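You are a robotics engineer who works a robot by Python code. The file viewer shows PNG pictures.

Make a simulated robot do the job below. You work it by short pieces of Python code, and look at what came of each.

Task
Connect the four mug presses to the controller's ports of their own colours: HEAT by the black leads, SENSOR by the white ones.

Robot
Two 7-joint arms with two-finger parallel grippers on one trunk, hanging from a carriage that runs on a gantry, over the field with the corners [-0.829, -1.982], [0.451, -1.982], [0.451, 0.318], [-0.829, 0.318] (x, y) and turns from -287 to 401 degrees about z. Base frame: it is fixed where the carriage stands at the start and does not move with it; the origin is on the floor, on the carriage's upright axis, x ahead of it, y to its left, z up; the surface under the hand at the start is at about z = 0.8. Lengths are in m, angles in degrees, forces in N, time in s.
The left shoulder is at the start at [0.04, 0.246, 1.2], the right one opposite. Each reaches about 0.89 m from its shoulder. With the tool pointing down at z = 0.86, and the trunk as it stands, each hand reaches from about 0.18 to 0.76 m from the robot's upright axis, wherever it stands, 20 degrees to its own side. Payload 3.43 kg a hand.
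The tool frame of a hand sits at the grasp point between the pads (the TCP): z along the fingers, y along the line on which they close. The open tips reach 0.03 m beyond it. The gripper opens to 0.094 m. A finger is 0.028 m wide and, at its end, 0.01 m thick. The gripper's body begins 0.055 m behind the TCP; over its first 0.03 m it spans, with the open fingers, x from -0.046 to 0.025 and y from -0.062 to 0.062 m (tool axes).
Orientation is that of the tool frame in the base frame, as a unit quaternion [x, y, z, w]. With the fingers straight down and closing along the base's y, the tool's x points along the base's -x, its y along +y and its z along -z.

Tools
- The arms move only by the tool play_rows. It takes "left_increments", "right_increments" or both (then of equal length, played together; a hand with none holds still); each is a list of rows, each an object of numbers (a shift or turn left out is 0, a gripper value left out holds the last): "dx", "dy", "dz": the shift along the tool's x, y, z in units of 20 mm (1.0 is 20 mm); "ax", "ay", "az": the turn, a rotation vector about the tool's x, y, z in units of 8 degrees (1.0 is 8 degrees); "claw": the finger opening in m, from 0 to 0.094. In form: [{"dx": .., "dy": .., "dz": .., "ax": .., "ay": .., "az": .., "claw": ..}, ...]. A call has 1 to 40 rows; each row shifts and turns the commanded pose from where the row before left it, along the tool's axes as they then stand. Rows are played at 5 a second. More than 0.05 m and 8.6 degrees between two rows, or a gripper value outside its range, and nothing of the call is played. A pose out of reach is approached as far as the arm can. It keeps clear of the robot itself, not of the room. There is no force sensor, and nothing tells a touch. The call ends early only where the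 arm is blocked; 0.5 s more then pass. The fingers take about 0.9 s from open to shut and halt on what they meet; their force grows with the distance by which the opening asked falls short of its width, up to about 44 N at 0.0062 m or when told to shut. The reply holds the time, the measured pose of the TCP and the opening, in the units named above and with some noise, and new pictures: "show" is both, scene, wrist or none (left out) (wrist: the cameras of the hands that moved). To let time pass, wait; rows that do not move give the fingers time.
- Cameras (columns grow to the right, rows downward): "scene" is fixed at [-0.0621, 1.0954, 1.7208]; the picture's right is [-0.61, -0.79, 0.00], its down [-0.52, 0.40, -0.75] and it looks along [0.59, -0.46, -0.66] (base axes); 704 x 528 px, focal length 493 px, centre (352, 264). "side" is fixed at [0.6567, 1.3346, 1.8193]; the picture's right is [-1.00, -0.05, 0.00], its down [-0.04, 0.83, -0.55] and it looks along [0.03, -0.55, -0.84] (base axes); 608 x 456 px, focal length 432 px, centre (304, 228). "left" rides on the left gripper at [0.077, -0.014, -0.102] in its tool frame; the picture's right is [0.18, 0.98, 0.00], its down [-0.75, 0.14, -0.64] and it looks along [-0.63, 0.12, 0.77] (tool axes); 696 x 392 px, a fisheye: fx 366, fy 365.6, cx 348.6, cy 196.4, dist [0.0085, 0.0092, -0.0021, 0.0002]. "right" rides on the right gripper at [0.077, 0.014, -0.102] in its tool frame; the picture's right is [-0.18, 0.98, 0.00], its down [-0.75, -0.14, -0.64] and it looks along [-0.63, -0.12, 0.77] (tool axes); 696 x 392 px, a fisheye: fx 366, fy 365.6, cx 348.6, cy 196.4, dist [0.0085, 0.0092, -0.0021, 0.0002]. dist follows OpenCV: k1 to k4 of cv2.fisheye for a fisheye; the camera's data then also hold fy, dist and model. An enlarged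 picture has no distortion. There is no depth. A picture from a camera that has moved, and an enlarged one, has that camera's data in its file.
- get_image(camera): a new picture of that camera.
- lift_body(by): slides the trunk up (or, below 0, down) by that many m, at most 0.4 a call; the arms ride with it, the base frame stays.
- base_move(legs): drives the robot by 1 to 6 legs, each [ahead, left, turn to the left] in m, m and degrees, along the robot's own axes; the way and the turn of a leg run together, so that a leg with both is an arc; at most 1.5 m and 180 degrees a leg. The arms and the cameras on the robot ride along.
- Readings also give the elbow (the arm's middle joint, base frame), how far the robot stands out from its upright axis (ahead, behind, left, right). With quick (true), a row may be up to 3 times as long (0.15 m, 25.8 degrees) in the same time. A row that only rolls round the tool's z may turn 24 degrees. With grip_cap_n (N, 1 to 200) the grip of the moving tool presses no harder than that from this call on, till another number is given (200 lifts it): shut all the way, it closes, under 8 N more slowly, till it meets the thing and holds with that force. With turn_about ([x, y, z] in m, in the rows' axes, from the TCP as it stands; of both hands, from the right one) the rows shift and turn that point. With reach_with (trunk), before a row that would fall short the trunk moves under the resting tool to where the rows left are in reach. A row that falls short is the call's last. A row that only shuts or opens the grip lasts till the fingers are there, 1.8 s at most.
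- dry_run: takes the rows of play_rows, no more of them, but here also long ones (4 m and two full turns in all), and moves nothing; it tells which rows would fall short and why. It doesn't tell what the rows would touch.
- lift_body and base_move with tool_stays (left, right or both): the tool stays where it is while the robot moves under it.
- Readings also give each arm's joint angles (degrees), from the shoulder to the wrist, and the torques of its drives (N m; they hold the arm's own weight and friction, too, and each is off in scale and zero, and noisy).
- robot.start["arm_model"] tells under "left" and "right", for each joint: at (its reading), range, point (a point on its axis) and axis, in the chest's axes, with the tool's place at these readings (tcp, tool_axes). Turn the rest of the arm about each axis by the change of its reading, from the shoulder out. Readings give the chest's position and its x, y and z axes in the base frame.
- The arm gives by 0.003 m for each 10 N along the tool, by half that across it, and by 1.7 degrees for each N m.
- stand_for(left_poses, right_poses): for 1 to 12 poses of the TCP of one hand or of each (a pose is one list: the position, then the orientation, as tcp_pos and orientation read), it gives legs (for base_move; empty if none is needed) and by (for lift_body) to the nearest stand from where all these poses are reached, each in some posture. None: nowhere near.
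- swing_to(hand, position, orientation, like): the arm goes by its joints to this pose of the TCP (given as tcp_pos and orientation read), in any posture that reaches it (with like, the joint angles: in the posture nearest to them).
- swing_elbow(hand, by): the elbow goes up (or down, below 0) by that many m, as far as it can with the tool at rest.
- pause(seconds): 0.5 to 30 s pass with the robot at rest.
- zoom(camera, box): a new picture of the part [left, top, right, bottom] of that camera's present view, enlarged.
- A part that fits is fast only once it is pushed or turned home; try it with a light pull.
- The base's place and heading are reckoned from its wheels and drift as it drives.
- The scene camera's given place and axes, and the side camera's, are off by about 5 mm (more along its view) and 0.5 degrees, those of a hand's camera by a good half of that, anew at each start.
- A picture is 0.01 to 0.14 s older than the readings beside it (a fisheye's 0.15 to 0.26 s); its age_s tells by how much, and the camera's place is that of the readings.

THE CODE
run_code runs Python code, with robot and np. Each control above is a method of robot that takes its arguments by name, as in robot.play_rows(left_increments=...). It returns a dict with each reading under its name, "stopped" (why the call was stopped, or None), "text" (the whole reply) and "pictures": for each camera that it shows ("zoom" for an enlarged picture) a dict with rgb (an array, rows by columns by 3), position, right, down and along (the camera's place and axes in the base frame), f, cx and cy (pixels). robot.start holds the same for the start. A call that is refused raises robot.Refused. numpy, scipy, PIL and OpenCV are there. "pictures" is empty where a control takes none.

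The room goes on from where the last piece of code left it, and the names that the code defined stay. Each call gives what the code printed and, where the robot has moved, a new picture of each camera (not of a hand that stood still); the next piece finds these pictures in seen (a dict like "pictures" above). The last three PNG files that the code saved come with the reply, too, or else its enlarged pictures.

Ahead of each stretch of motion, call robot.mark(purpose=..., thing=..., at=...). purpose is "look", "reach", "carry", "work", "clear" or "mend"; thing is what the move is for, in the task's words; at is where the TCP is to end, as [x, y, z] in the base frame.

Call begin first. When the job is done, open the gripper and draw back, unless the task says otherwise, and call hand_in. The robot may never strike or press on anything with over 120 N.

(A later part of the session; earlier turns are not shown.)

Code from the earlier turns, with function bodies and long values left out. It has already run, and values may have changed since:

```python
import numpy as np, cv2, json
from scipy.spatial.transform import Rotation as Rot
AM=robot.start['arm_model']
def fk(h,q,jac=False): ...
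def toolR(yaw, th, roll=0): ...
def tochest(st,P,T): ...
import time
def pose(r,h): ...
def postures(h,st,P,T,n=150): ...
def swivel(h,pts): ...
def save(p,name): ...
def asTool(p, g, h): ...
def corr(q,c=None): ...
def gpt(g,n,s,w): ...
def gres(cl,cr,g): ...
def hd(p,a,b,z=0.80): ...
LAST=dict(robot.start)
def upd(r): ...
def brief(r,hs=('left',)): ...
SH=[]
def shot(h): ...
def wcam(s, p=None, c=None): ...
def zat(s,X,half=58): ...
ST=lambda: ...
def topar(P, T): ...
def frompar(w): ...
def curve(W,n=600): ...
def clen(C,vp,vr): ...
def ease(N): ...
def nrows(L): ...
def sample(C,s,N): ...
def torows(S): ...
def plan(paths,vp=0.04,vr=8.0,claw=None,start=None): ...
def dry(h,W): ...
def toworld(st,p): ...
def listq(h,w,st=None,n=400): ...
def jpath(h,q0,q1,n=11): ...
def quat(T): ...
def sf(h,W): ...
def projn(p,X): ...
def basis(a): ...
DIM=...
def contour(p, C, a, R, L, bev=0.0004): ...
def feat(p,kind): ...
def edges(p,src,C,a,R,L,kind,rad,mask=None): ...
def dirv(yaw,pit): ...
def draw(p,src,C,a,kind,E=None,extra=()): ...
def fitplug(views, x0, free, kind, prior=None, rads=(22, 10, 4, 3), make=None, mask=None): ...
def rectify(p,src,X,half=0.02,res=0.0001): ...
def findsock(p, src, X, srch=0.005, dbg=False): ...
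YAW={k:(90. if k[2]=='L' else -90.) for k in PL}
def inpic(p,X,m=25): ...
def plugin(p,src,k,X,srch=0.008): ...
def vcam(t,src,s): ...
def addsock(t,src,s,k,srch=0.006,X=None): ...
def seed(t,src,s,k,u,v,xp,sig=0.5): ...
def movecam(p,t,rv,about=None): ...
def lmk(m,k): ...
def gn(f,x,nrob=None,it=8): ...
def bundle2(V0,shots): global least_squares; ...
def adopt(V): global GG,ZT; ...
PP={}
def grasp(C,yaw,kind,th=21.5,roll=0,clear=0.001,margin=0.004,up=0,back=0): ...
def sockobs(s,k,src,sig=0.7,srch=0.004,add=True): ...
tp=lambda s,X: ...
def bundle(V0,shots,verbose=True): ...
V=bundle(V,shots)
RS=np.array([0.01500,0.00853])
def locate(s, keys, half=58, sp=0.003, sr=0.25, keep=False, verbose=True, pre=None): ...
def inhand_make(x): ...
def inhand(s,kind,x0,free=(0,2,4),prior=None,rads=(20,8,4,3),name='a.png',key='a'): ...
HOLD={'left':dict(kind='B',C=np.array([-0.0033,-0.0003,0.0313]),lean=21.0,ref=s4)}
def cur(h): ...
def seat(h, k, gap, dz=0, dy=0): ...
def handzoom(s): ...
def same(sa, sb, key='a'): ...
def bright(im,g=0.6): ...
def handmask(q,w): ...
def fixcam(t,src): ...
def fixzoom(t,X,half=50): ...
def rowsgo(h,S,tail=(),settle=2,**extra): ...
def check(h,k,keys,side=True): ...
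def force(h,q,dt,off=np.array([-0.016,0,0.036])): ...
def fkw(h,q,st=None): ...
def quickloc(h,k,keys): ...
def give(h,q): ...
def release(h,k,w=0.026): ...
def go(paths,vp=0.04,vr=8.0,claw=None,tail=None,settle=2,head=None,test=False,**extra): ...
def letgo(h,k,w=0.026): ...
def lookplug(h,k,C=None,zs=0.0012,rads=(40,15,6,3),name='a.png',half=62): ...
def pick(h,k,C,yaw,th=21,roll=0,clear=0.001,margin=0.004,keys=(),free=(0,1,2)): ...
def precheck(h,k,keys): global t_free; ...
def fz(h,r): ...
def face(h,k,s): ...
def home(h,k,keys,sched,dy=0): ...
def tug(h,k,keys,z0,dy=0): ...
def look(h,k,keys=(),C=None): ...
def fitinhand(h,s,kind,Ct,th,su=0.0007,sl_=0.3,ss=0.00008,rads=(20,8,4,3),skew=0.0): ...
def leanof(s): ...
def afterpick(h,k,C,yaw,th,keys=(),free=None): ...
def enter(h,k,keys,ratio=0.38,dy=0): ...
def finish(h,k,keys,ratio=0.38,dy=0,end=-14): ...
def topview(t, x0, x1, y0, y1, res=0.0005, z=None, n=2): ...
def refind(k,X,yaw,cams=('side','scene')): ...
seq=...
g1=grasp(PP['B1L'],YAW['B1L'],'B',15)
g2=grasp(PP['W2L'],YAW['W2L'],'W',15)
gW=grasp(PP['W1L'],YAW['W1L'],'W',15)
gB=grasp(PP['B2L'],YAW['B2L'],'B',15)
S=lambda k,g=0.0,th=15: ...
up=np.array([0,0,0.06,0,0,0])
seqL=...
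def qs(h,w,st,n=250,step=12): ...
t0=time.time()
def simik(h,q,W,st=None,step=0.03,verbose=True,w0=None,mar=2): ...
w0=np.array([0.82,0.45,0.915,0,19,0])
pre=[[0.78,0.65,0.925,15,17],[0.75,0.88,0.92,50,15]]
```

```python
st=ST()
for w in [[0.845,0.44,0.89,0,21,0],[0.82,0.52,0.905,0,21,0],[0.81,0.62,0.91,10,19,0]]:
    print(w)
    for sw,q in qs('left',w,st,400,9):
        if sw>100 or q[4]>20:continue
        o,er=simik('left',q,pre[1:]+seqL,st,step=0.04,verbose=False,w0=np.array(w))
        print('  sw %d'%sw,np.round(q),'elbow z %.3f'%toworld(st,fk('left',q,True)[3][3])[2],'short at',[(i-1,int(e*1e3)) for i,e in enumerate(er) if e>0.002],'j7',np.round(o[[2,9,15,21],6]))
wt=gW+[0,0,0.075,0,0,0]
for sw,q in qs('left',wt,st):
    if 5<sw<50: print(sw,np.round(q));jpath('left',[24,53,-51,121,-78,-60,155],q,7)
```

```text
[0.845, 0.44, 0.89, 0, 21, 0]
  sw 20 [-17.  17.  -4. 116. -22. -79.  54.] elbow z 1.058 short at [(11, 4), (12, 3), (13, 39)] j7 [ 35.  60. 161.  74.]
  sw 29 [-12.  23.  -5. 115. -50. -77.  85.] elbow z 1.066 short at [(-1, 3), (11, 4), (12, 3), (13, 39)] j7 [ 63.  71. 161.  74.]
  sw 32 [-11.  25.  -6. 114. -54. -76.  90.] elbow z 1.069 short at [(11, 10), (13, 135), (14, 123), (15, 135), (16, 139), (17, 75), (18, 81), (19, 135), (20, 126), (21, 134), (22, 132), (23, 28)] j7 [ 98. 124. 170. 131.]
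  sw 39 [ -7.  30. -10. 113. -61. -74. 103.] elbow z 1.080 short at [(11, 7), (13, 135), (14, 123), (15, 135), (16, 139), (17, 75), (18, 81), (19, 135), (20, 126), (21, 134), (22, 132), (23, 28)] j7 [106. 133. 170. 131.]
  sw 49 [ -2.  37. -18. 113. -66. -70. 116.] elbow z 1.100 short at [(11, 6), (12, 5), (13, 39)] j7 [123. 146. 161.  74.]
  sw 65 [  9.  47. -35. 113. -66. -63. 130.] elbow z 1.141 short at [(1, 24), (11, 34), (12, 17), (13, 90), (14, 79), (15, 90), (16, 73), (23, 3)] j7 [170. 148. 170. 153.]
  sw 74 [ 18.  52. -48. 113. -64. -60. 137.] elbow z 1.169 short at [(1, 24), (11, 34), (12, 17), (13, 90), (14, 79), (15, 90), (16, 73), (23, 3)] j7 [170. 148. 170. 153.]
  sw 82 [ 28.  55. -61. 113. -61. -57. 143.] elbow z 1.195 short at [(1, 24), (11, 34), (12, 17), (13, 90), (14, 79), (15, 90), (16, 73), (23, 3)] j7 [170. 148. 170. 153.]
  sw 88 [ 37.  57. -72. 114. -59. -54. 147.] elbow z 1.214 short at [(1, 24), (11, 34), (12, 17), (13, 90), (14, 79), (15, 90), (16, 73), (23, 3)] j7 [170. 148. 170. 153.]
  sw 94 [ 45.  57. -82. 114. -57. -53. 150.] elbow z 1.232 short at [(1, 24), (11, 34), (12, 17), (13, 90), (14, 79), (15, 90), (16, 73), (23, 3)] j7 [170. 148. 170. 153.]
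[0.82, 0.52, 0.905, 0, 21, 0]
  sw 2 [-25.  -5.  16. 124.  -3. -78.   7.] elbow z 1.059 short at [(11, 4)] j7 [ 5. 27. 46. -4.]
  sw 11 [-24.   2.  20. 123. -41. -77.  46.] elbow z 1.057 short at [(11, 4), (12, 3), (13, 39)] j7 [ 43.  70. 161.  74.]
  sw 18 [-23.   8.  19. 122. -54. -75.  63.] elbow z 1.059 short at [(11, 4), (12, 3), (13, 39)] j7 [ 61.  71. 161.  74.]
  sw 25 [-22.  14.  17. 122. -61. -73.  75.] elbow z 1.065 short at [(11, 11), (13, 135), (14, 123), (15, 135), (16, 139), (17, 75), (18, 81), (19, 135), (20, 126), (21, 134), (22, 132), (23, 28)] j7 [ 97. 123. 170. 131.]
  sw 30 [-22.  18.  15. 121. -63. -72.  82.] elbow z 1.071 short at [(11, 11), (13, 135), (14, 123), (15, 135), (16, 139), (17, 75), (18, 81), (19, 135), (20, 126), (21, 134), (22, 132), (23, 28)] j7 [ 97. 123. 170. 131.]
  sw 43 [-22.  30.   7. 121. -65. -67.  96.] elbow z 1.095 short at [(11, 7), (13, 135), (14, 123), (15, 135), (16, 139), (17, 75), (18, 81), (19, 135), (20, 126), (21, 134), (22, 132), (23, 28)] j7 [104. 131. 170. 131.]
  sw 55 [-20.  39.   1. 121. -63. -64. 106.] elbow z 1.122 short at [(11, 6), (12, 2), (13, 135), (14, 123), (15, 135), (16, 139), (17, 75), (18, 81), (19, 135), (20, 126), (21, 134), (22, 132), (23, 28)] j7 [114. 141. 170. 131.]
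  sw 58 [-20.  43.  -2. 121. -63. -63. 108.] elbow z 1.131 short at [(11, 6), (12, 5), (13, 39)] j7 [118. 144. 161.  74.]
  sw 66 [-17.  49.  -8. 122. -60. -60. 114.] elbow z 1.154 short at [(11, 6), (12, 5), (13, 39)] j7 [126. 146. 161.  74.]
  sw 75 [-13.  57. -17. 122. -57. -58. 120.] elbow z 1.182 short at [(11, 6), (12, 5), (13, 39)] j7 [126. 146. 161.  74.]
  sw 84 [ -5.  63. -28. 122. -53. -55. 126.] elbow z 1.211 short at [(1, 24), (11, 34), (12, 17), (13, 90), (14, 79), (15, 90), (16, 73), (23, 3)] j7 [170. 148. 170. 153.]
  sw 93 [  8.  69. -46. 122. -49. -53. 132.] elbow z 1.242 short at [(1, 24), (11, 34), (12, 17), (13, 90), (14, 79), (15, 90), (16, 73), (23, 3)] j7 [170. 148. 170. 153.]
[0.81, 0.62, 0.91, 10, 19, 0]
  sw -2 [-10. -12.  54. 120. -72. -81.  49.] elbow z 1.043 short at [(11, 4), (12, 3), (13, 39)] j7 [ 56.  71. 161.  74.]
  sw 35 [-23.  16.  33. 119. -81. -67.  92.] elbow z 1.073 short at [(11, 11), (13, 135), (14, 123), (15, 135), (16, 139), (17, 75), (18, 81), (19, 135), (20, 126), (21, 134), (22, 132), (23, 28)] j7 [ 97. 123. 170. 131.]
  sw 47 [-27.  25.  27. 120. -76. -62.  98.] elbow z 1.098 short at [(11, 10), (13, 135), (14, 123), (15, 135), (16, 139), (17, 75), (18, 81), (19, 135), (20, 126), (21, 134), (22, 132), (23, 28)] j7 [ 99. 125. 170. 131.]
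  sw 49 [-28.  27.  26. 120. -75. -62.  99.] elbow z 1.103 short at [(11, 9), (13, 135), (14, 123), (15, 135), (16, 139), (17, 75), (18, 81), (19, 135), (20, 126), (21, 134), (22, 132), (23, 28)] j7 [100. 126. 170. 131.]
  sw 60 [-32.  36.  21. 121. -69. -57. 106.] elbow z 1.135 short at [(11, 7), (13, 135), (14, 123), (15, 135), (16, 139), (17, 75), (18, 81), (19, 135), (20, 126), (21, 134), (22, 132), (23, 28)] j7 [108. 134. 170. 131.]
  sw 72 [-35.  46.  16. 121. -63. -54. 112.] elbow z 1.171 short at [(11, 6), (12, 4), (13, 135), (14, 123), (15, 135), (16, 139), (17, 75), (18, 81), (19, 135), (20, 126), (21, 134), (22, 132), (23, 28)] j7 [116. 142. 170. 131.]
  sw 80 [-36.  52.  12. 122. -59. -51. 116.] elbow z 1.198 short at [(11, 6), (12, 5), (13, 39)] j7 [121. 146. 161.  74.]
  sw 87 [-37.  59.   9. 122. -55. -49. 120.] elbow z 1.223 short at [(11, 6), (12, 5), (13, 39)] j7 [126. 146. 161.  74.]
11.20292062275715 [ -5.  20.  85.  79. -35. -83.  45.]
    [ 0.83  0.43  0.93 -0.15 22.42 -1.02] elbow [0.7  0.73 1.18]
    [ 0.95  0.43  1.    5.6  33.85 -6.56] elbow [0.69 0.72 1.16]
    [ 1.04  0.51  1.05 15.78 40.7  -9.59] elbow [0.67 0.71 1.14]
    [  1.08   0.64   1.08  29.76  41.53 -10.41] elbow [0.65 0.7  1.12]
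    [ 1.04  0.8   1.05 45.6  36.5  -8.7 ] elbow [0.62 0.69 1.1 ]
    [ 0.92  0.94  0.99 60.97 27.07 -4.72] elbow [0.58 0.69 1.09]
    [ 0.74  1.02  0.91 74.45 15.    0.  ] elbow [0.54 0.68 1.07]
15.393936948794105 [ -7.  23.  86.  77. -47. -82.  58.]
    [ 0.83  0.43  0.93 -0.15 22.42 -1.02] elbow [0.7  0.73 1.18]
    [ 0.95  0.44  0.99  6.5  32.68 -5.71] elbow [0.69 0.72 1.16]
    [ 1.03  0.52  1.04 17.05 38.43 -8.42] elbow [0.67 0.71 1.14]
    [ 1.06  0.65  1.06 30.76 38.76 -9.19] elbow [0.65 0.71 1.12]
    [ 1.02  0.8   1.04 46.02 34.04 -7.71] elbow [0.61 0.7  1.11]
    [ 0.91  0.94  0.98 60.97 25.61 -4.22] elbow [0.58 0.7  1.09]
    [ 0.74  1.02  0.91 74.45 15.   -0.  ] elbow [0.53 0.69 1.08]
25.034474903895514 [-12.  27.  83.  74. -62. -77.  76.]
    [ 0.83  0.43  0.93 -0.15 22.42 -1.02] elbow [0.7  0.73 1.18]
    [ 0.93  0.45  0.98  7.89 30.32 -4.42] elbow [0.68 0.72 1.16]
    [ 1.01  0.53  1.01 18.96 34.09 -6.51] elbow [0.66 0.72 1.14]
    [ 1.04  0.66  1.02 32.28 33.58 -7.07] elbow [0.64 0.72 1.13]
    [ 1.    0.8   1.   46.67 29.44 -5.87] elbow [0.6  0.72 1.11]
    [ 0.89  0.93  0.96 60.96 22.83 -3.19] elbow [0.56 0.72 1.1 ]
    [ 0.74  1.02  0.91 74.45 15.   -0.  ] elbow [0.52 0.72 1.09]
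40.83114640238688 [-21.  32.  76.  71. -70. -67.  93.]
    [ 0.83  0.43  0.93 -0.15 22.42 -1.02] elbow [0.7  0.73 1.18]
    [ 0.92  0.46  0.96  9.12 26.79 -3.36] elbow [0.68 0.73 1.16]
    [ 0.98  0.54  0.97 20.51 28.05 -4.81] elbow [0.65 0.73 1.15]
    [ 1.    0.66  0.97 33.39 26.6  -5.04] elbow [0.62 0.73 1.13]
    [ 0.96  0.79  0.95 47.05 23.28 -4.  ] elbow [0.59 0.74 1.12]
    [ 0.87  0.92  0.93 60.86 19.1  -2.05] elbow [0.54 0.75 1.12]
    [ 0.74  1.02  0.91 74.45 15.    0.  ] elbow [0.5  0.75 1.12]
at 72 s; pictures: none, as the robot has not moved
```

```python
letgo('left','crS',0.023)
c=cur('left');w=np.array([0.822,0.50,0.912,0,20,0])
r=go({'left':[c+[-0.02,0,0.04,0,0,0],w]},vp=0.035,settle=0)
robot.mark(purpose='reach',thing='left plug of the white lead for blue SENSOR',at=[float(v) for v in gW[:3]])
r=upd(robot.swing_elbow(hand='left',by=-0.16));brief(r);print(topar(*pose(r,'left')))
print(dry('left',pre+seqL[:13]))
print(dry('left',pre+seqL[6:7]+seqL[13:]))
```

```text
released None 0.0226
stopped: None | t 74.4 | base [0.3858, 0.3112, -20.1] chest z 1.3783
left [0.821, 0.5003, 0.913] [-0.005, 0.985, 0.001, 0.173] w 0.0226 q [18.2, 66.7, -52.9, 122.6, -58.4, -52.8, 141.2] elbow [0.6766, 0.7862, 1.2363]
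left rows 4 cmd [ 0.822  0.5    0.912  0.    20.     0.   ] reading-cmd [-1.   0.3  1.   0.6 -0.1  0. ] tq [7.49, 9.9, 7.13, 4.29, 0.31, -0.19, 0.07]
stopped: None | t 76.6 | base [0.3858, 0.3113, -20.1] chest z 1.3779
left [0.8203, 0.4997, 0.9118] [-0.003, 0.985, 0.0, 0.172] w 0.0226 q [-15.3, 25.0, 7.6, 120.3, -81.6, -71.6, 108.0] elbow [0.5085, 0.6844, 1.0752]
[ 0.8203  0.4997  0.9118  0.3387 19.81   -0.0591]
left hand would fall short: row 14 (row 14: the arm is stretched; short by 0.009 m and 1.0 degrees; another posture of the arm reaches the last pose; with reach_with the robot looks for a place from which the rows are in reach)
left hand would fall short: row 4, 5, 6, 7 (row 4: joint 5, 7 at its end (1 is at the shoulder); short by 0.029 m and 39.0 degrees; another posture of the arm reaches the last pose; with reach_with the robot looks for a place from which the rows are in reach)
at 77 s; pictures: scene, left, side
```

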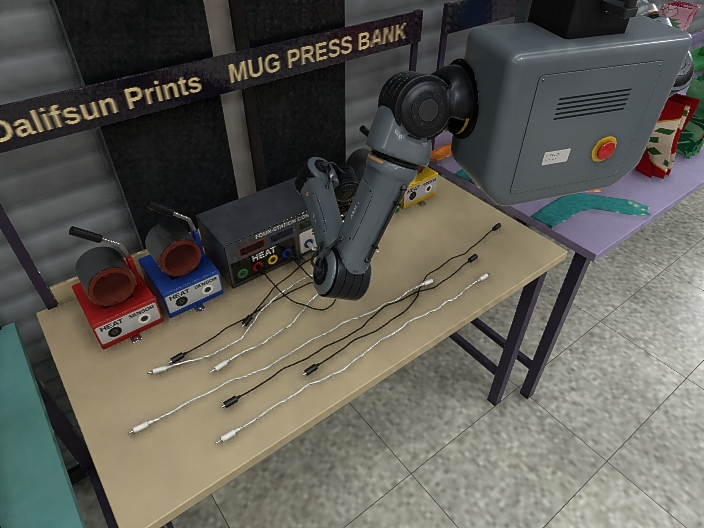

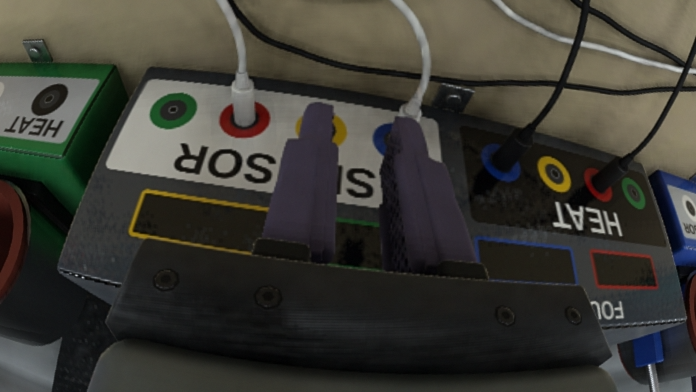

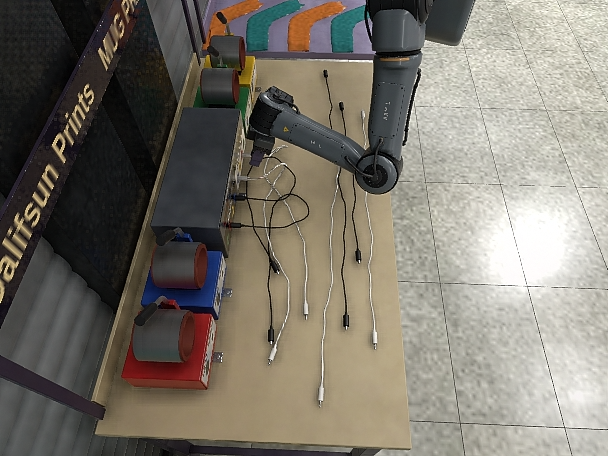

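```python
g=grasp(PP['W1L'],YAW['W1L'],'W',15,0,0.001,up=0.028,back=0.002)
r=go({'left':[[0.785,0.66,0.922,15,17],[0.745,0.89,0.92,55,15],[g[0]-0.003,g[1]-0.012,0.90,g[3]-2,15],g]},vp=0.045,claw={'left':(0.5,0.022)})
if r: sl=look('left','W1L',['prH'])
```

```text
stopped: None | t 80.1 | base [0.3858, 0.3113, -20.1] chest z 1.3777
left [0.7344, 1.0196, 0.8643] [-0.601, 0.788, 0.082, 0.104] w 0.0226 q [-43.4, 45.8, 47.9, 66.9, -58.0, -34.2, 117.9] elbow [0.4719, 0.8195, 1.2026]
left rows 17 cmd [ 0.7369  1.0171  0.8625 74.4512 15.      0.    ] reading-cmd [-2.5  2.5  1.8  0.2  0.2  0.2] tq [-4.43, 13.8, 8.0, 3.38, 0.44, -0.23, 0.21]
shot 31 tool from cam [0.7335 1.02   0.8648] reading-cam mm [ 0.87 -0.38 -0.47] rot deg [-0.16 -0.09  0.02]
W1L [ 0.7446  1.0293  0.806  74.3889] vs map mm [ 4.1 -0.5 -1.5] med 0.37 56 | free: dz -0.98 pitch -1.0
located [ 0.7332  1.0174  0.8643 74.6348 15.3351  0.3793] shift mm [-0.38 -2.54 -0.45] deg [-0.01  0.01 -0.04] sd [0.69 0.89 0.77] 
   n [('prH', 146)] res [ 0.  -0.   0.2]
loc-cmd [-3.77  0.31  1.78  0.18  0.34  0.38]
after locating [ 0.7405  1.03    0.8079 74.6076] dz mm 0.43 med 0.32 57
at 80 s; pictures: scene, left, side, a.png
```

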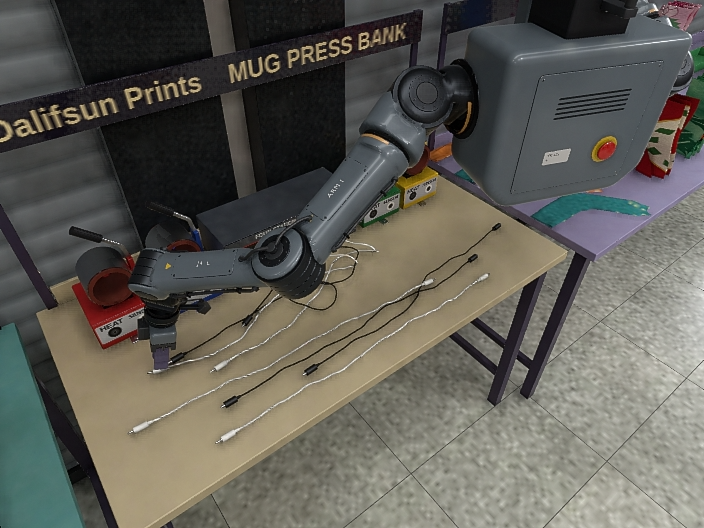

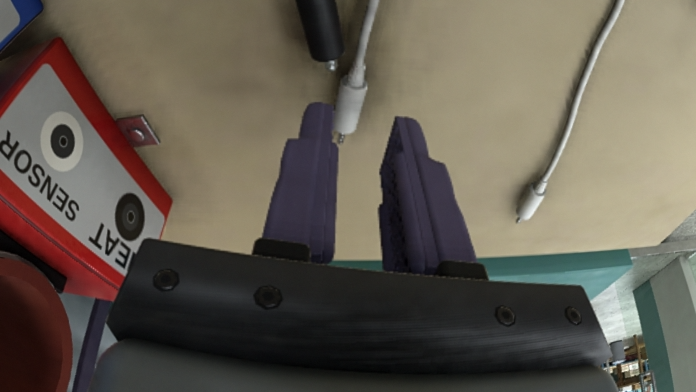

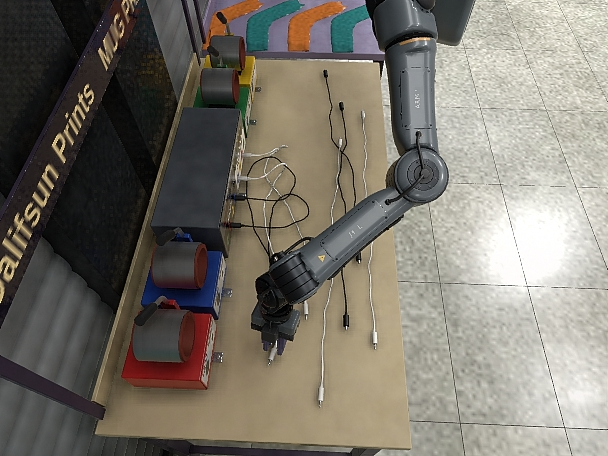

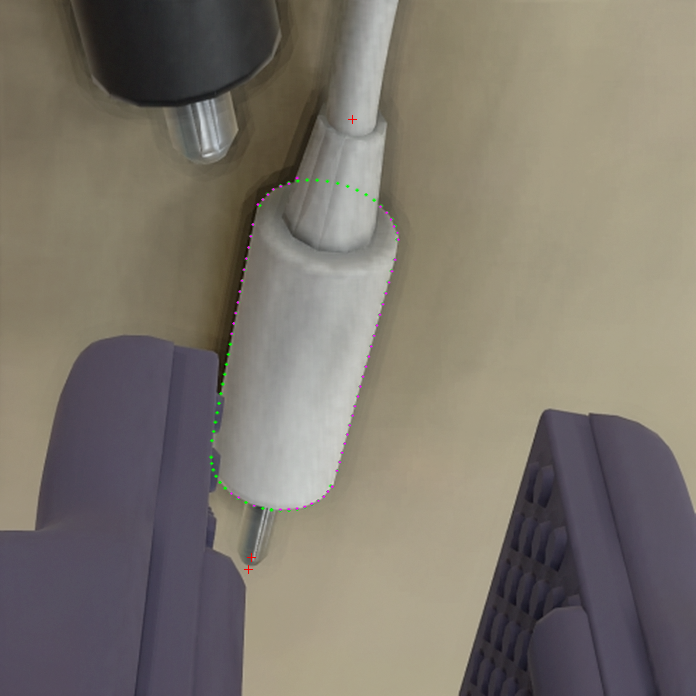

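```python
x=sl['x'];sp=pick('left','W1L',x[:3],x[3],th=15,clear=0.0012,margin=0.003,keys=['prS','prH'])
```

```text
stopped: None | t 82.1 | base [0.3858, 0.3113, -20.1] chest z 1.3777
left [0.7408, 1.0221, 0.8346] [-0.601, 0.789, 0.077, 0.102] w 0.011 q [-38.5, 46.7, 42.7, 59.8, -53.7, -32.0, 113.5] elbow [0.4882, 0.8158, 1.1922]
left rows 7 cmd [ 0.7378  1.0202  0.8352 74.6076 15.      0.    ] reading-cmd [ 3.   1.9 -0.6 -0.  -0.3 -0.1] tq [-4.1, 15.03, 6.88, 3.17, 0.33, -0.14, 0.16]
shot 32 tool from cam [0.7397 1.0224 0.8349] reading-cam mm [ 1.08 -0.28 -0.3 ] rot deg [-0.02 -0.09 -0.1 ]
located [ 0.7386  1.0195  0.8352 74.8141 14.6469  0.0138] shift mm [-1.11 -2.9   0.27] deg [-0.04 -0.01  0.13] sd [0.36 0.26 0.62] 
   n [('prS', 145), ('prH', 129)] res [-0.2 -0.1 -0.4  0.2  0.   0.2]
loc-cmd [ 0.82 -0.72  0.02  0.21 -0.35  0.01]
expected in hand [-3.39  0.94 29.07] lean 14.683025861401998
fit along,side,up,lean,skew [-1.23 -0.26  0.42 14.82 -0.08] sd [0.22 0.06 0.24 0.25 0.12] n [6, 4, 10] med 0.97 C [-2.31 -0.26 28.35]
at 82 s; pictures: scene, left, side, a.png
```

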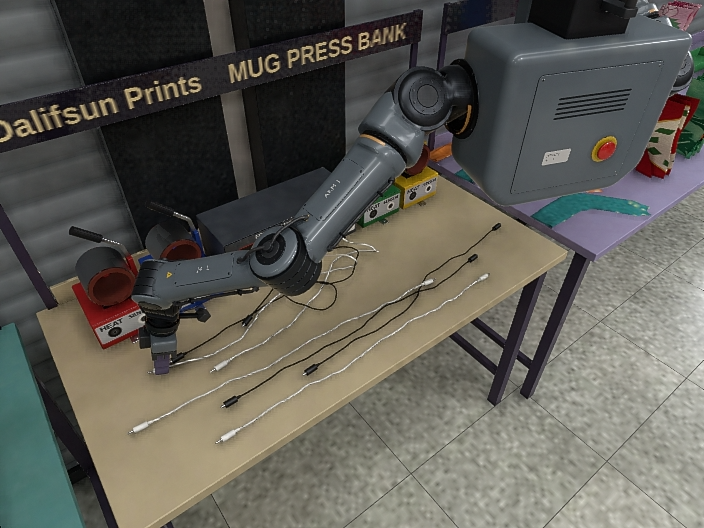

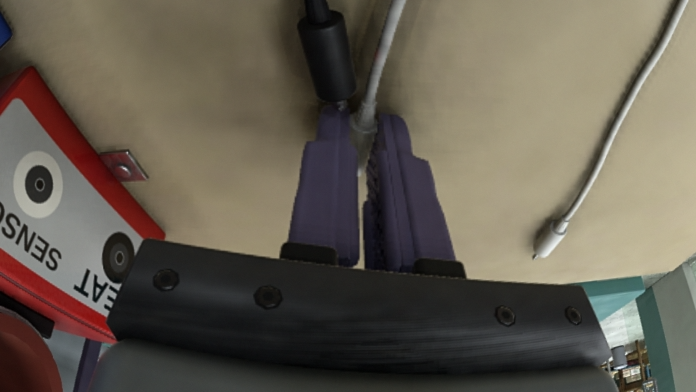

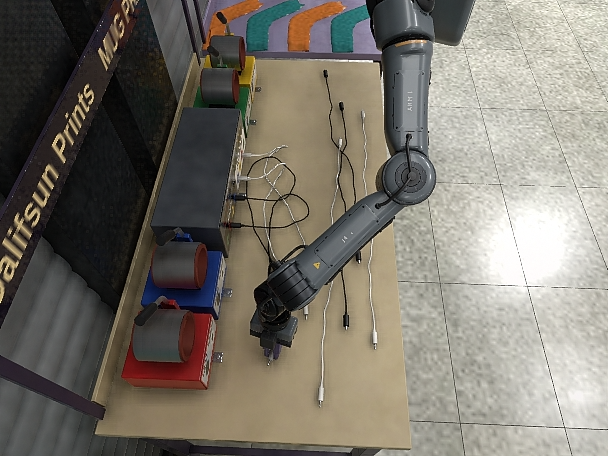

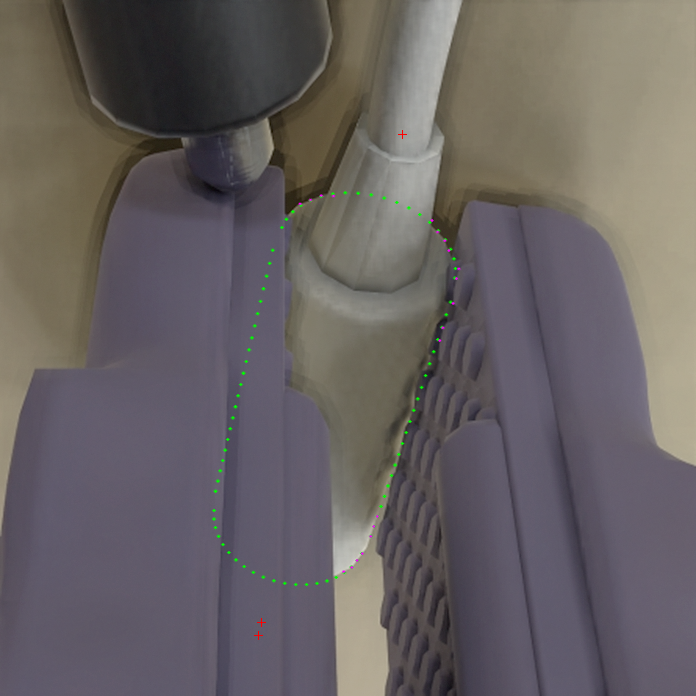

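```python
k='pbS';e=seat('left',k,0.025)
robot.mark(purpose='carry',thing='white lead plug to the blue press\'s SENSOR port',at=[float(v) for v in e[:3]])
c=cur('left')
r=go({'left':[c+[0,0.002,0.085,-2,0,0],[0.70,0.92,0.93,40,15],[0.695,e[1]+0.005,0.90,3,15],[0.78,e[1],e[2]+0.003,0,e[4]],e]},vp=0.035,vr=7.5)
if r: s=precheck('left',k,['pbH','cgH','prS','cyH','prH'])
```

```text
stopped: None | t 86.2 | base [0.3858, 0.3113, -20.1] chest z 1.3773
left [0.8317, 0.8415, 0.8686] [0.001, 0.992, -0.004, 0.129] w 0.011 q [-34.9, 41.8, 40.6, 85.5, -64.4, -30.8, 62.6] elbow [0.4824, 0.7961, 1.169]
left rows 18 cmd [ 0.8311  0.8409  0.8679  0.0686 14.8231  0.    ] reading-cmd [ 0.6  0.6  0.7 -0.2 -0.  -0.4] tq [-1.23, 13.07, 7.88, 5.26, 0.4, 0.14, 0.15]
shot 33 tool from cam [0.8317 0.8412 0.8691] reading-cam mm [ 0.02  0.25 -0.54] rot deg [ 0.02  0.24 -0.05]
located [ 0.8318  0.8403  0.8704 -0.09   15.065  -0.4926] shift mm [ 0.1  -0.95  1.28] deg [-0.03 -0.01  0.04] sd [0.13 0.07 0.21] 
   n [('pbH', 146), ('cgH', 131), ('prS', 143), ('cyH', 144), ('prH', 146)] res [ 0.2 -0.1 -0.3 -0.2  0.3 -0.9 -0.   0.  -0.7  0.  -0.3 -0.3  0.  -0.  -0.1]
loc-cmd [ 0.65 -0.56  2.57 -0.16  0.24 -0.49]
give (array([0.0007, 0.    , 0.0004]), array([ 0.0041, -0.0894,  0.0022]))
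at 86 s; pictures: scene, left, side, a.png
```

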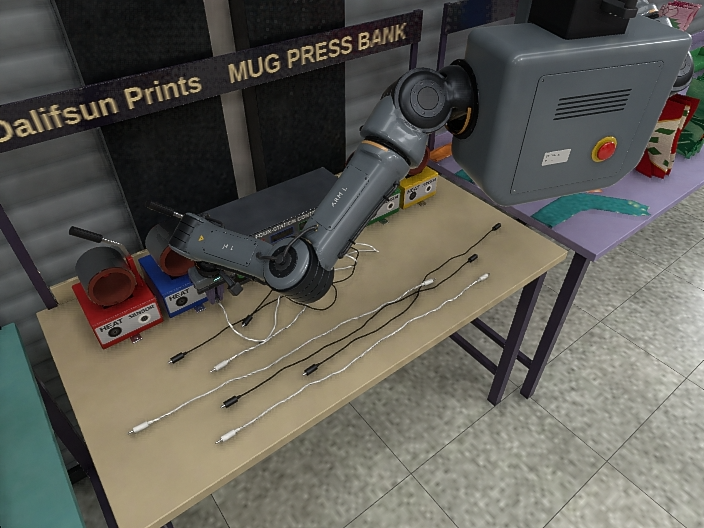

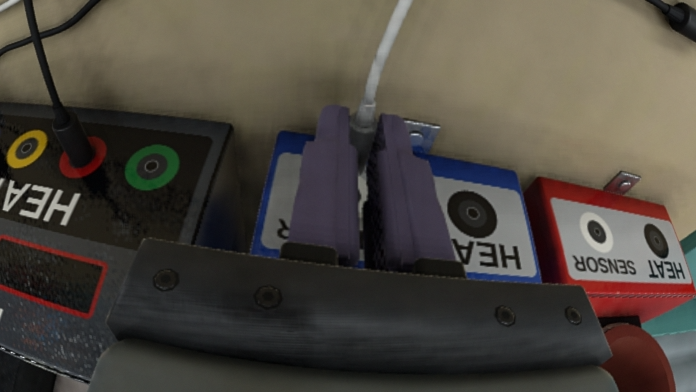

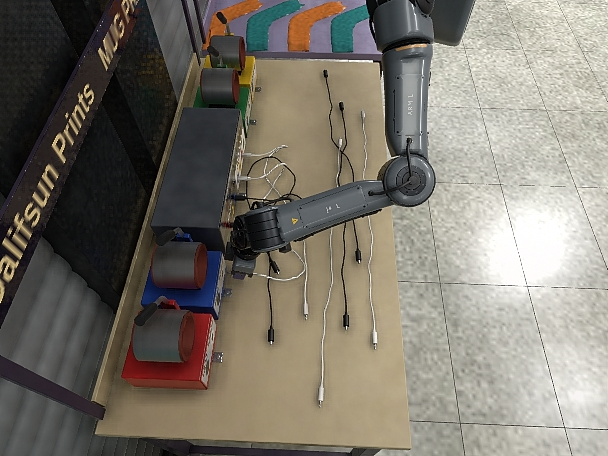

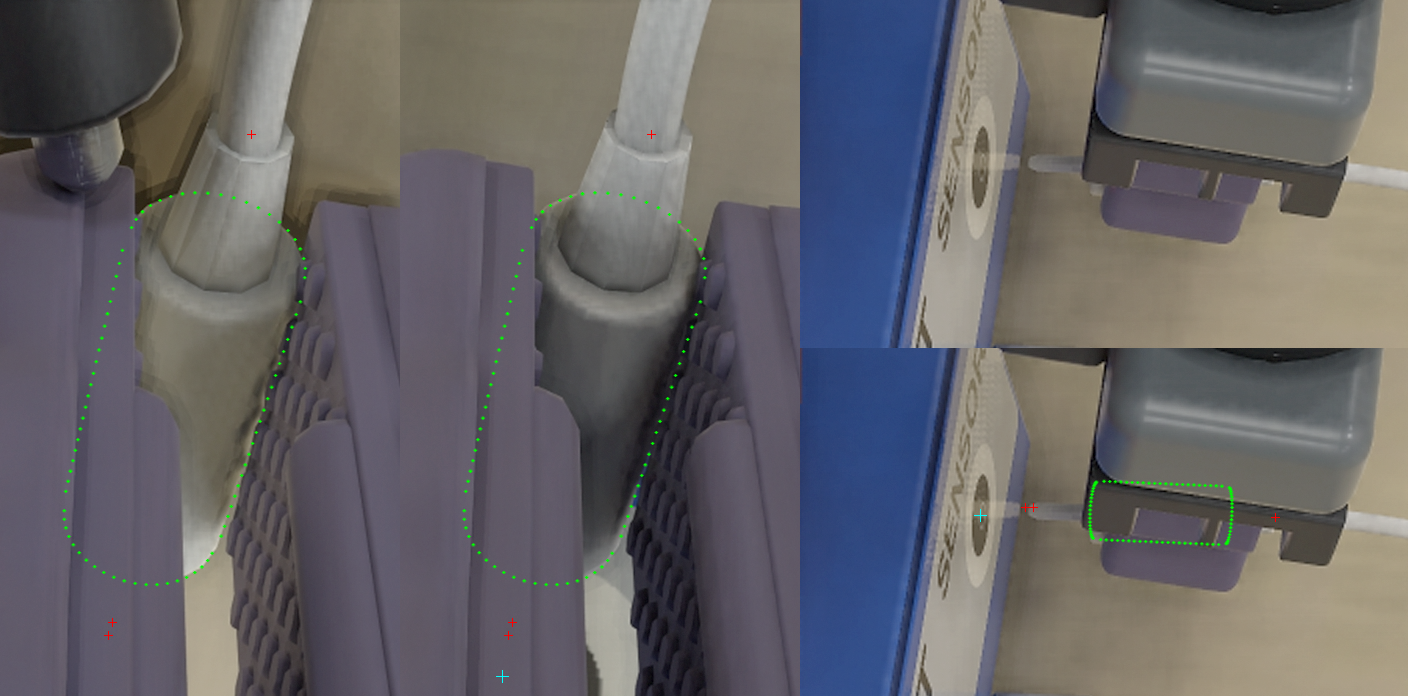

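```python
H=HOLD['left'];H['C']=H['C']+toolR(0,H['lean']).T@[0,0.00025,-0.00045]
KEYS=['pbH','cgH','prS']
f=enter('left',k,KEYS,0.30)
if f[0]>-7.5 and abs(f[1])<0.6 and abs(f[2])<0.8: s=finish('left',k,KEYS,0.30,end=-12.5)
else: s=check('left',k,KEYS)
```

```text
stopped None t 87.8 w 0.0111 q [-30.9, 44.2, 37.2, 81.9, -65.2, -32.2, 63.5] tq [8.14, 19.5, 11.34, 8.48, 4.27, 1.55, 0.22]
force [16.9  0.8  0.1]
shot 34 tool from cam [0.8433 0.8428 0.8649] reading-cam mm [ 1.14  0.44 -0.58] rot deg [0.05 0.07 0.08]
face-socket [-13.54   0.01  -3.7 ] actual-cmd [-12.8   -0.1   -4.67   0.05  -1.54   0.19]
shot 35 tool from cam [0.8433 0.8428 0.8649] reading-cam mm [ 1.14  0.44 -0.58] rot deg [0.05 0.07 0.08]
located [ 0.8433  0.8405  0.8652  0.1225 13.2855  0.1861] shift mm [ 0.06 -2.22  0.34] deg [ 0.13 -0.    0.08] sd [0.12 0.1  0.17] 
   n [('pbH', 146), ('cgH', 128), ('prS', 143)] res [ 0.1 -0.3 -0.6 -0.2  0.1 -1.5  0.1  0.3 -0.5]
actual-cmd mm [-12.8   -0.1   -4.67   0.05  -1.54   0.19]
plug face - socket mm [-13.54   0.01  -3.7 ]
at 88 s; pictures: scene, left, side, a.png
```

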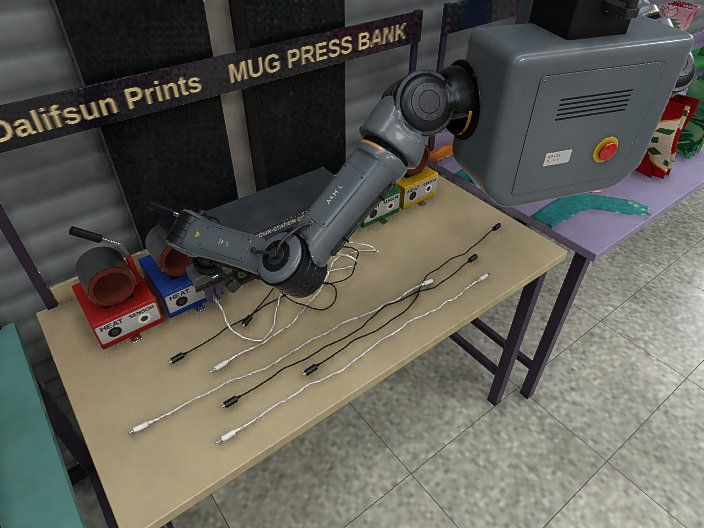

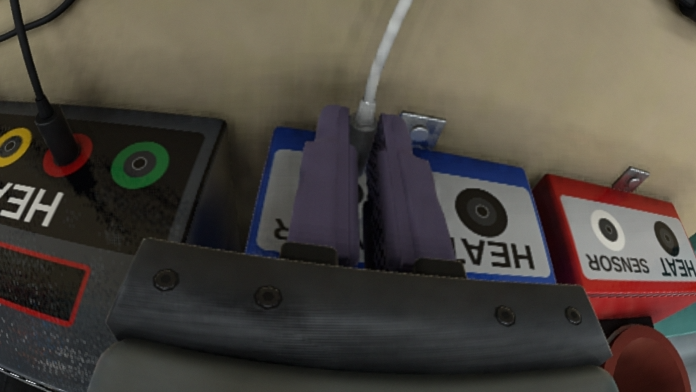

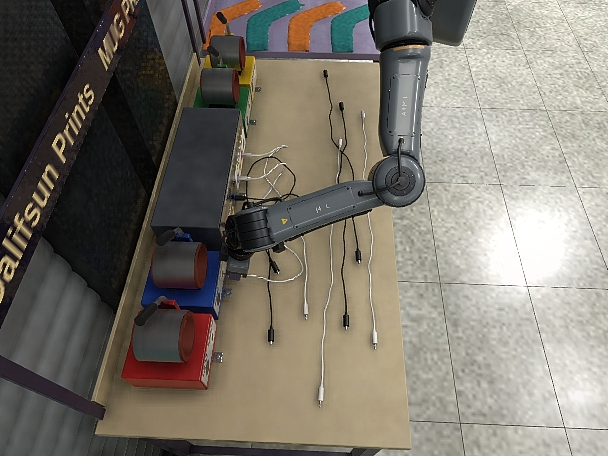

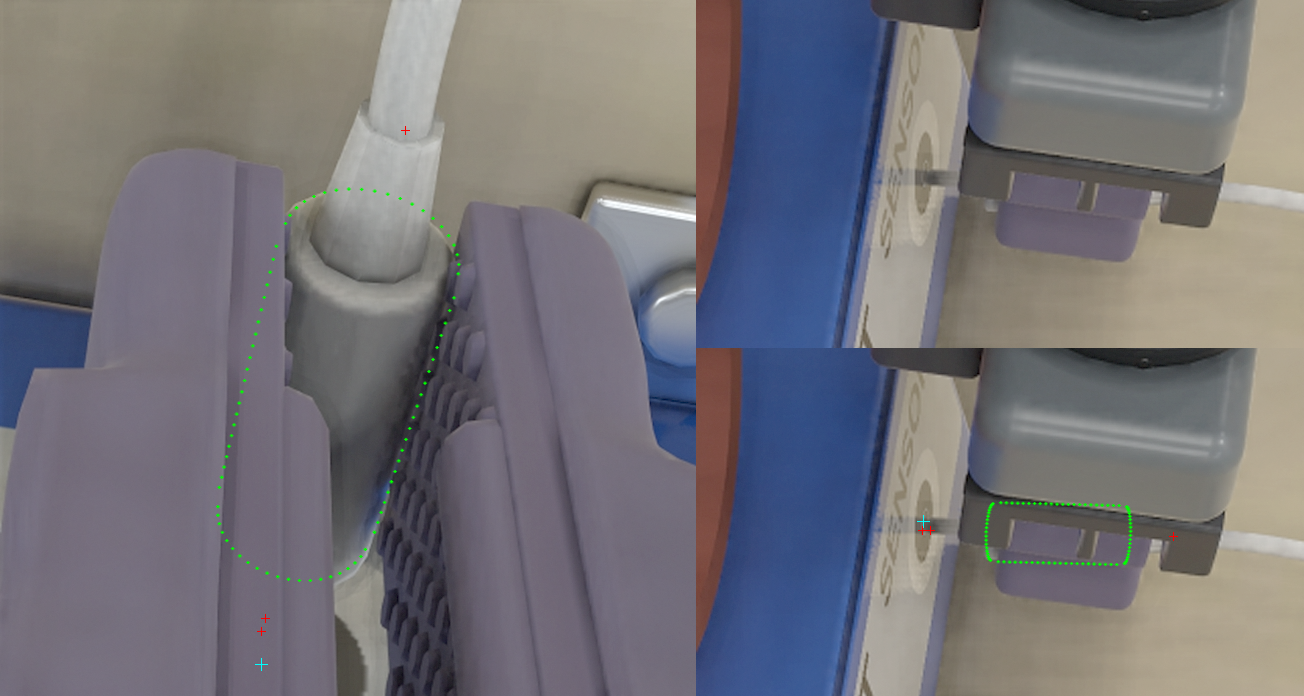

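```python
robot.mark(purpose='mend',thing='white plug that missed the blue press\'s SENSOR hole',at=[float(v) for v in seat('left',k,0.018)[:3]])
r=rowsgo('left',[seat('left',k,0.008,dz=0.0008),seat('left',k,0.015,dz=0.0005),seat('left',k,0.018,dz=0.0005)],settle=3);fz('left',r)
def sidecheck(h,k,s,name='b.png',half=13):
    H=HOLD[h];a_=inhand_make([0,0,0,0,H['lean']])[1];d=DIM[H['kind']];X=lmk(V['m'],k);out=[]
    src,p=fixzoom('side',X-[0.010,0,0],half);im=np.asarray(src['rgb'],np.float32).mean(2);lo,hi=np.percentile(im,[2,99]);im=np.clip((im-lo)/(hi-lo),0,1)*255
    im=np.repeat(im[...,None],3,2).astype(np.uint8);im2=im.copy();C=s['P']+s['T']@H['C'];a=s['T']@a_
    for t in np.arange(0,d['pin']+1e-4,0.002):
        u,v=projn(p,C+a*(d['L']/2+t))[0];cv2.circle(im2,(int(u),int(v)),2,(255,0,0),-1)
    for an in np.radians(np.arange(0,360,15)):
        for R_ in RS:u,v=projn(p,X+R_*np.array([0,np.cos(an),np.sin(an)]))[0];cv2.circle(im2,(int(u),int(v)),1,(0,255,255),-1)
    u,v=projn(p,X)[0];cv2.drawMarker(im2,(int(u),int(v)),(0,255,0),cv2.MARKER_CROSS,15,1)
    print('side px per mm: x',np.round(projn(p,X+[1e-3,0,0])[0]-[u,v],2),'y',np.round(projn(p,X+[0,1e-3,0])[0]-[u,v],2),'z',np.round(projn(p,X+[0,0,1e-3])[0]-[u,v],2),'socket at',np.round([u,v],1),'tip at',np.round(projn(p,C+a*(d['L']/2+d['pin']))[0],1))
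    save(np.hstack([im,im2]),name);return src,p
s=check('left',k,['pbH','cgH','prS','cyH']);o=sidecheck('left',k,s)
```

```text
stopped None t 89.1 w 0.0111 q [-33.7, 42.4, 39.3, 84.5, -63.8, -31.7, 62.7] tq [-0.26, 14.21, 7.76, 4.52, 0.31, 0.08, 0.19]
force [-0.1  0.2  0.9]
shot 36 tool from cam [0.8384 0.8429 0.8685] reading-cam mm [ 1.07  0.14 -1.32] rot deg [-0.13  0.12 -0.13]
cyH out of view
located [ 0.8382  0.841   0.8683  0.2171 14.9416  0.1813] shift mm [-0.27 -1.86 -0.23] deg [-0.05  0.   -0.04] sd [0.14 0.11 0.19] 
   n [('pbH', 146), ('cgH', 127), ('prS', 142)] res [ 0.1  0.2  0.1 -0.2 -0.1 -1.2 -0.  -0.2 -0.8]
actual-cmd mm [ 0.03  0.39 -0.52  0.15  0.12  0.18]
plug face - socket mm [-17.92   0.52   0.03]
side px per mm: x [-6.31 -0.24] y [-0.92  5.67] z [-1.01 -2.91] socket at [236.  227.2] tip at [256.9 231.1]
at 89 s; pictures: scene, left, side, a.png, b.png
```

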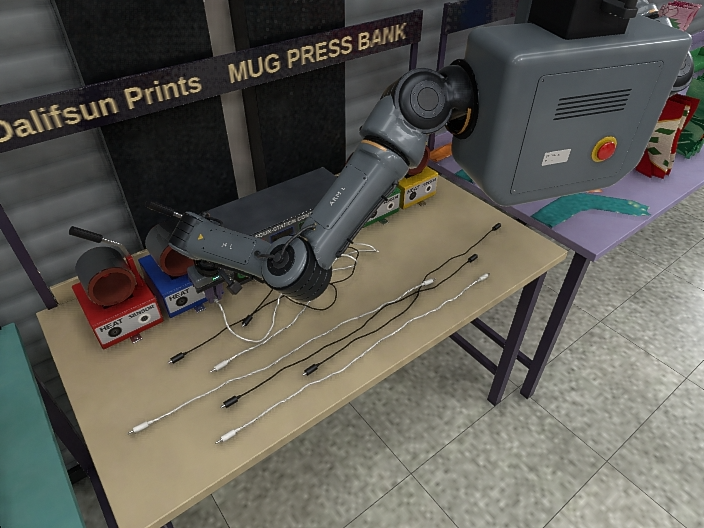

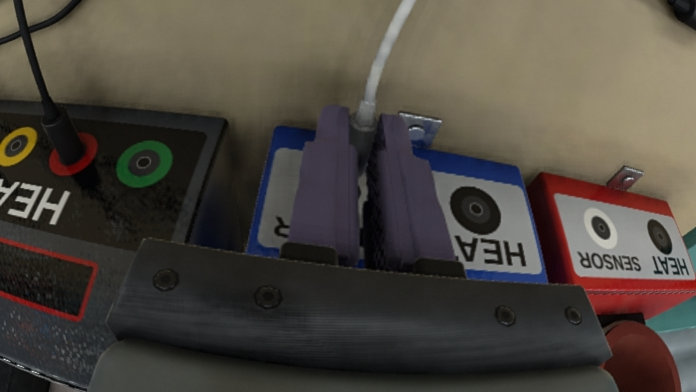

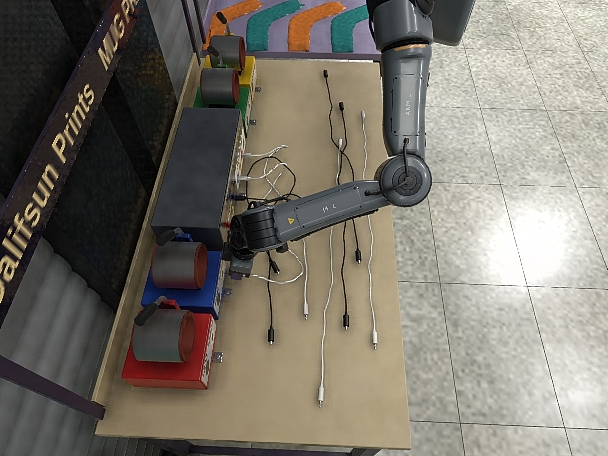

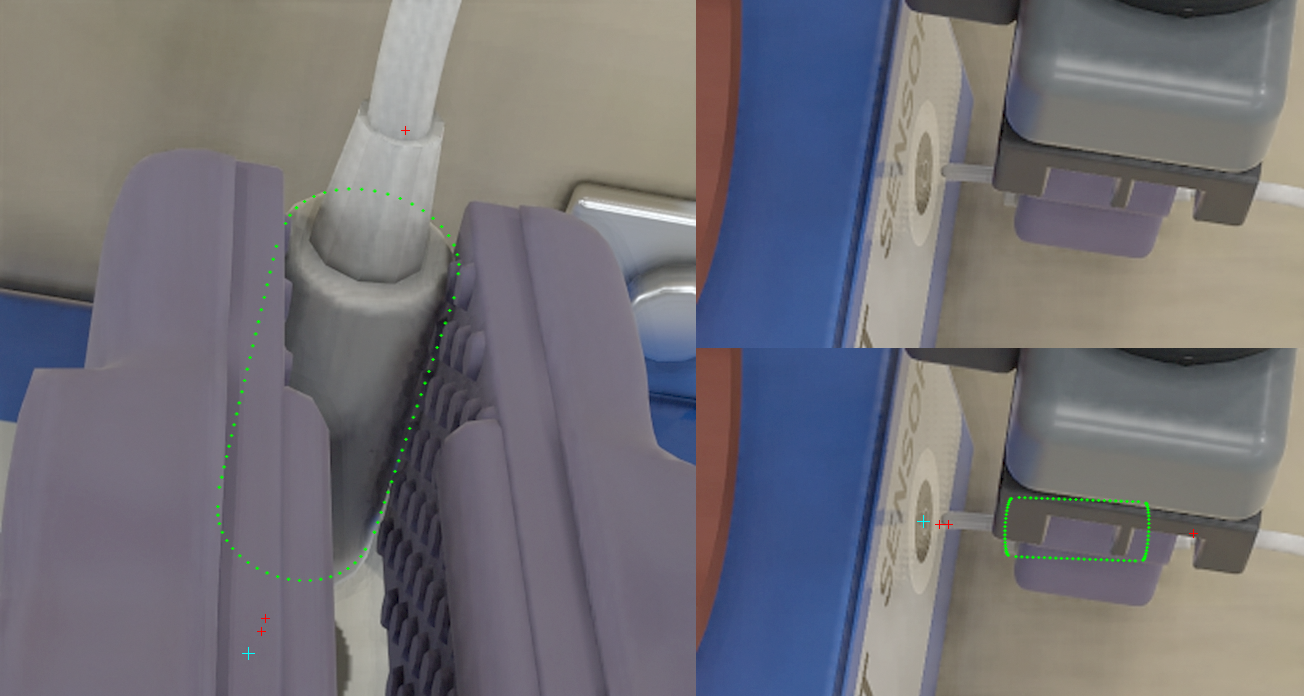

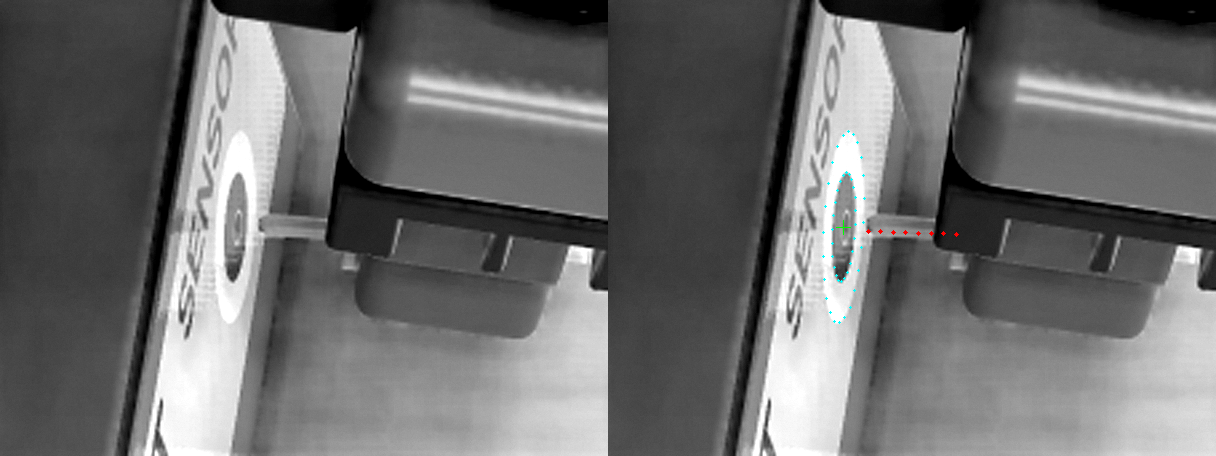

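```python
def plugcurves(p,C,a,d):
    a=a/np.linalg.norm(a);v=p['position']-C;vp=v-(v@a)*a;dd=np.linalg.norm(vp);e1=vp/dd;e2=np.cross(a,e1);ph=np.arccos(d['R']/dd);L=d['L'];R=d['R'];out=[]
    ring=lambda t,r,an:C+a*t+r*(np.cos(an)[:,None]*e1+np.sin(an)[:,None]*e2)
    for sg in(1,-1):
        out.append(('side',np.array([ring(t*L,R,np.array([sg*ph]))[0] for t in np.linspace(-.42,.44,14)])))
        pc=ph+d.get('dph',0.1)
        out.append(('cone',np.array([ring(-L/2-u*d['rel'],d['rb']*(1-u)+d['re']*u,np.array([sg*pc]))[0] for u in np.linspace(.1,.85,8)])))
        out.append(('rear',ring(-L/2+.0002,R-.0002,sg*np.radians(np.linspace(100,138,6)))))
    out.append(('front',ring(L/2-.0002,R-.0002,np.linspace(-1,1,19)*ph*.93)))
    out.append(('end',ring(-L/2-d['rel'],d['re'],np.radians(np.linspace(-75,75,13)))))
    out.append(('base',ring(-L/2,d['rb'],np.radians(np.linspace(-75,75,13)))))
    return out
def showmodel(p,src,C,a,kind,box=(200,80,500,640),z=2,g=0.8):
    im=np.asarray(src['rgb'],np.float32)[box[1]:box[3],box[0]:box[2]];hi=np.percentile(im,99.5 if kind=='W' else 70);im=(np.clip(im/hi,0,1)**(1.0 if kind=='W' else .7)*255).astype(np.uint8)
    im=cv2.resize(im,None,fx=z,fy=z,interpolation=cv2.INTER_CUBIC)
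    for n,X in plugcurves(p,C,a,DIM[kind]):
        for u,v in projn(p,X):cv2.circle(im,(int((u-box[0])*z*16-8),int((v-box[1])*z*16-8)),24,(255,0,0) if n in('end','base','cone') else (0,255,0),-1,cv2.LINE_AA,4)
    return im
DIM['W'].update(rb=0.0039,re=0.0027,rel=0.0098);DIM['B'].update(rb=0.0039,re=0.0027,rel=0.0098)
ims=[]
for i,kind in((25,'W'),(31,'W'),(19,'B')):
    s_=SH[i];x=s_['x'];p=wcam(s_,s_['a']);u,v=projn(p,x[:3]-dirv(x[3],0)*0.012)[0].astype(int);ims.append(showmodel(p,s_['a'],x[:3],dirv(x[3],0),kind,(u-120,max(v-170,0),u+120,max(v-170,0)+280)))
save(np.hstack(ims),'a.png')
```

```text
at 89 s; pictures: a.png
```

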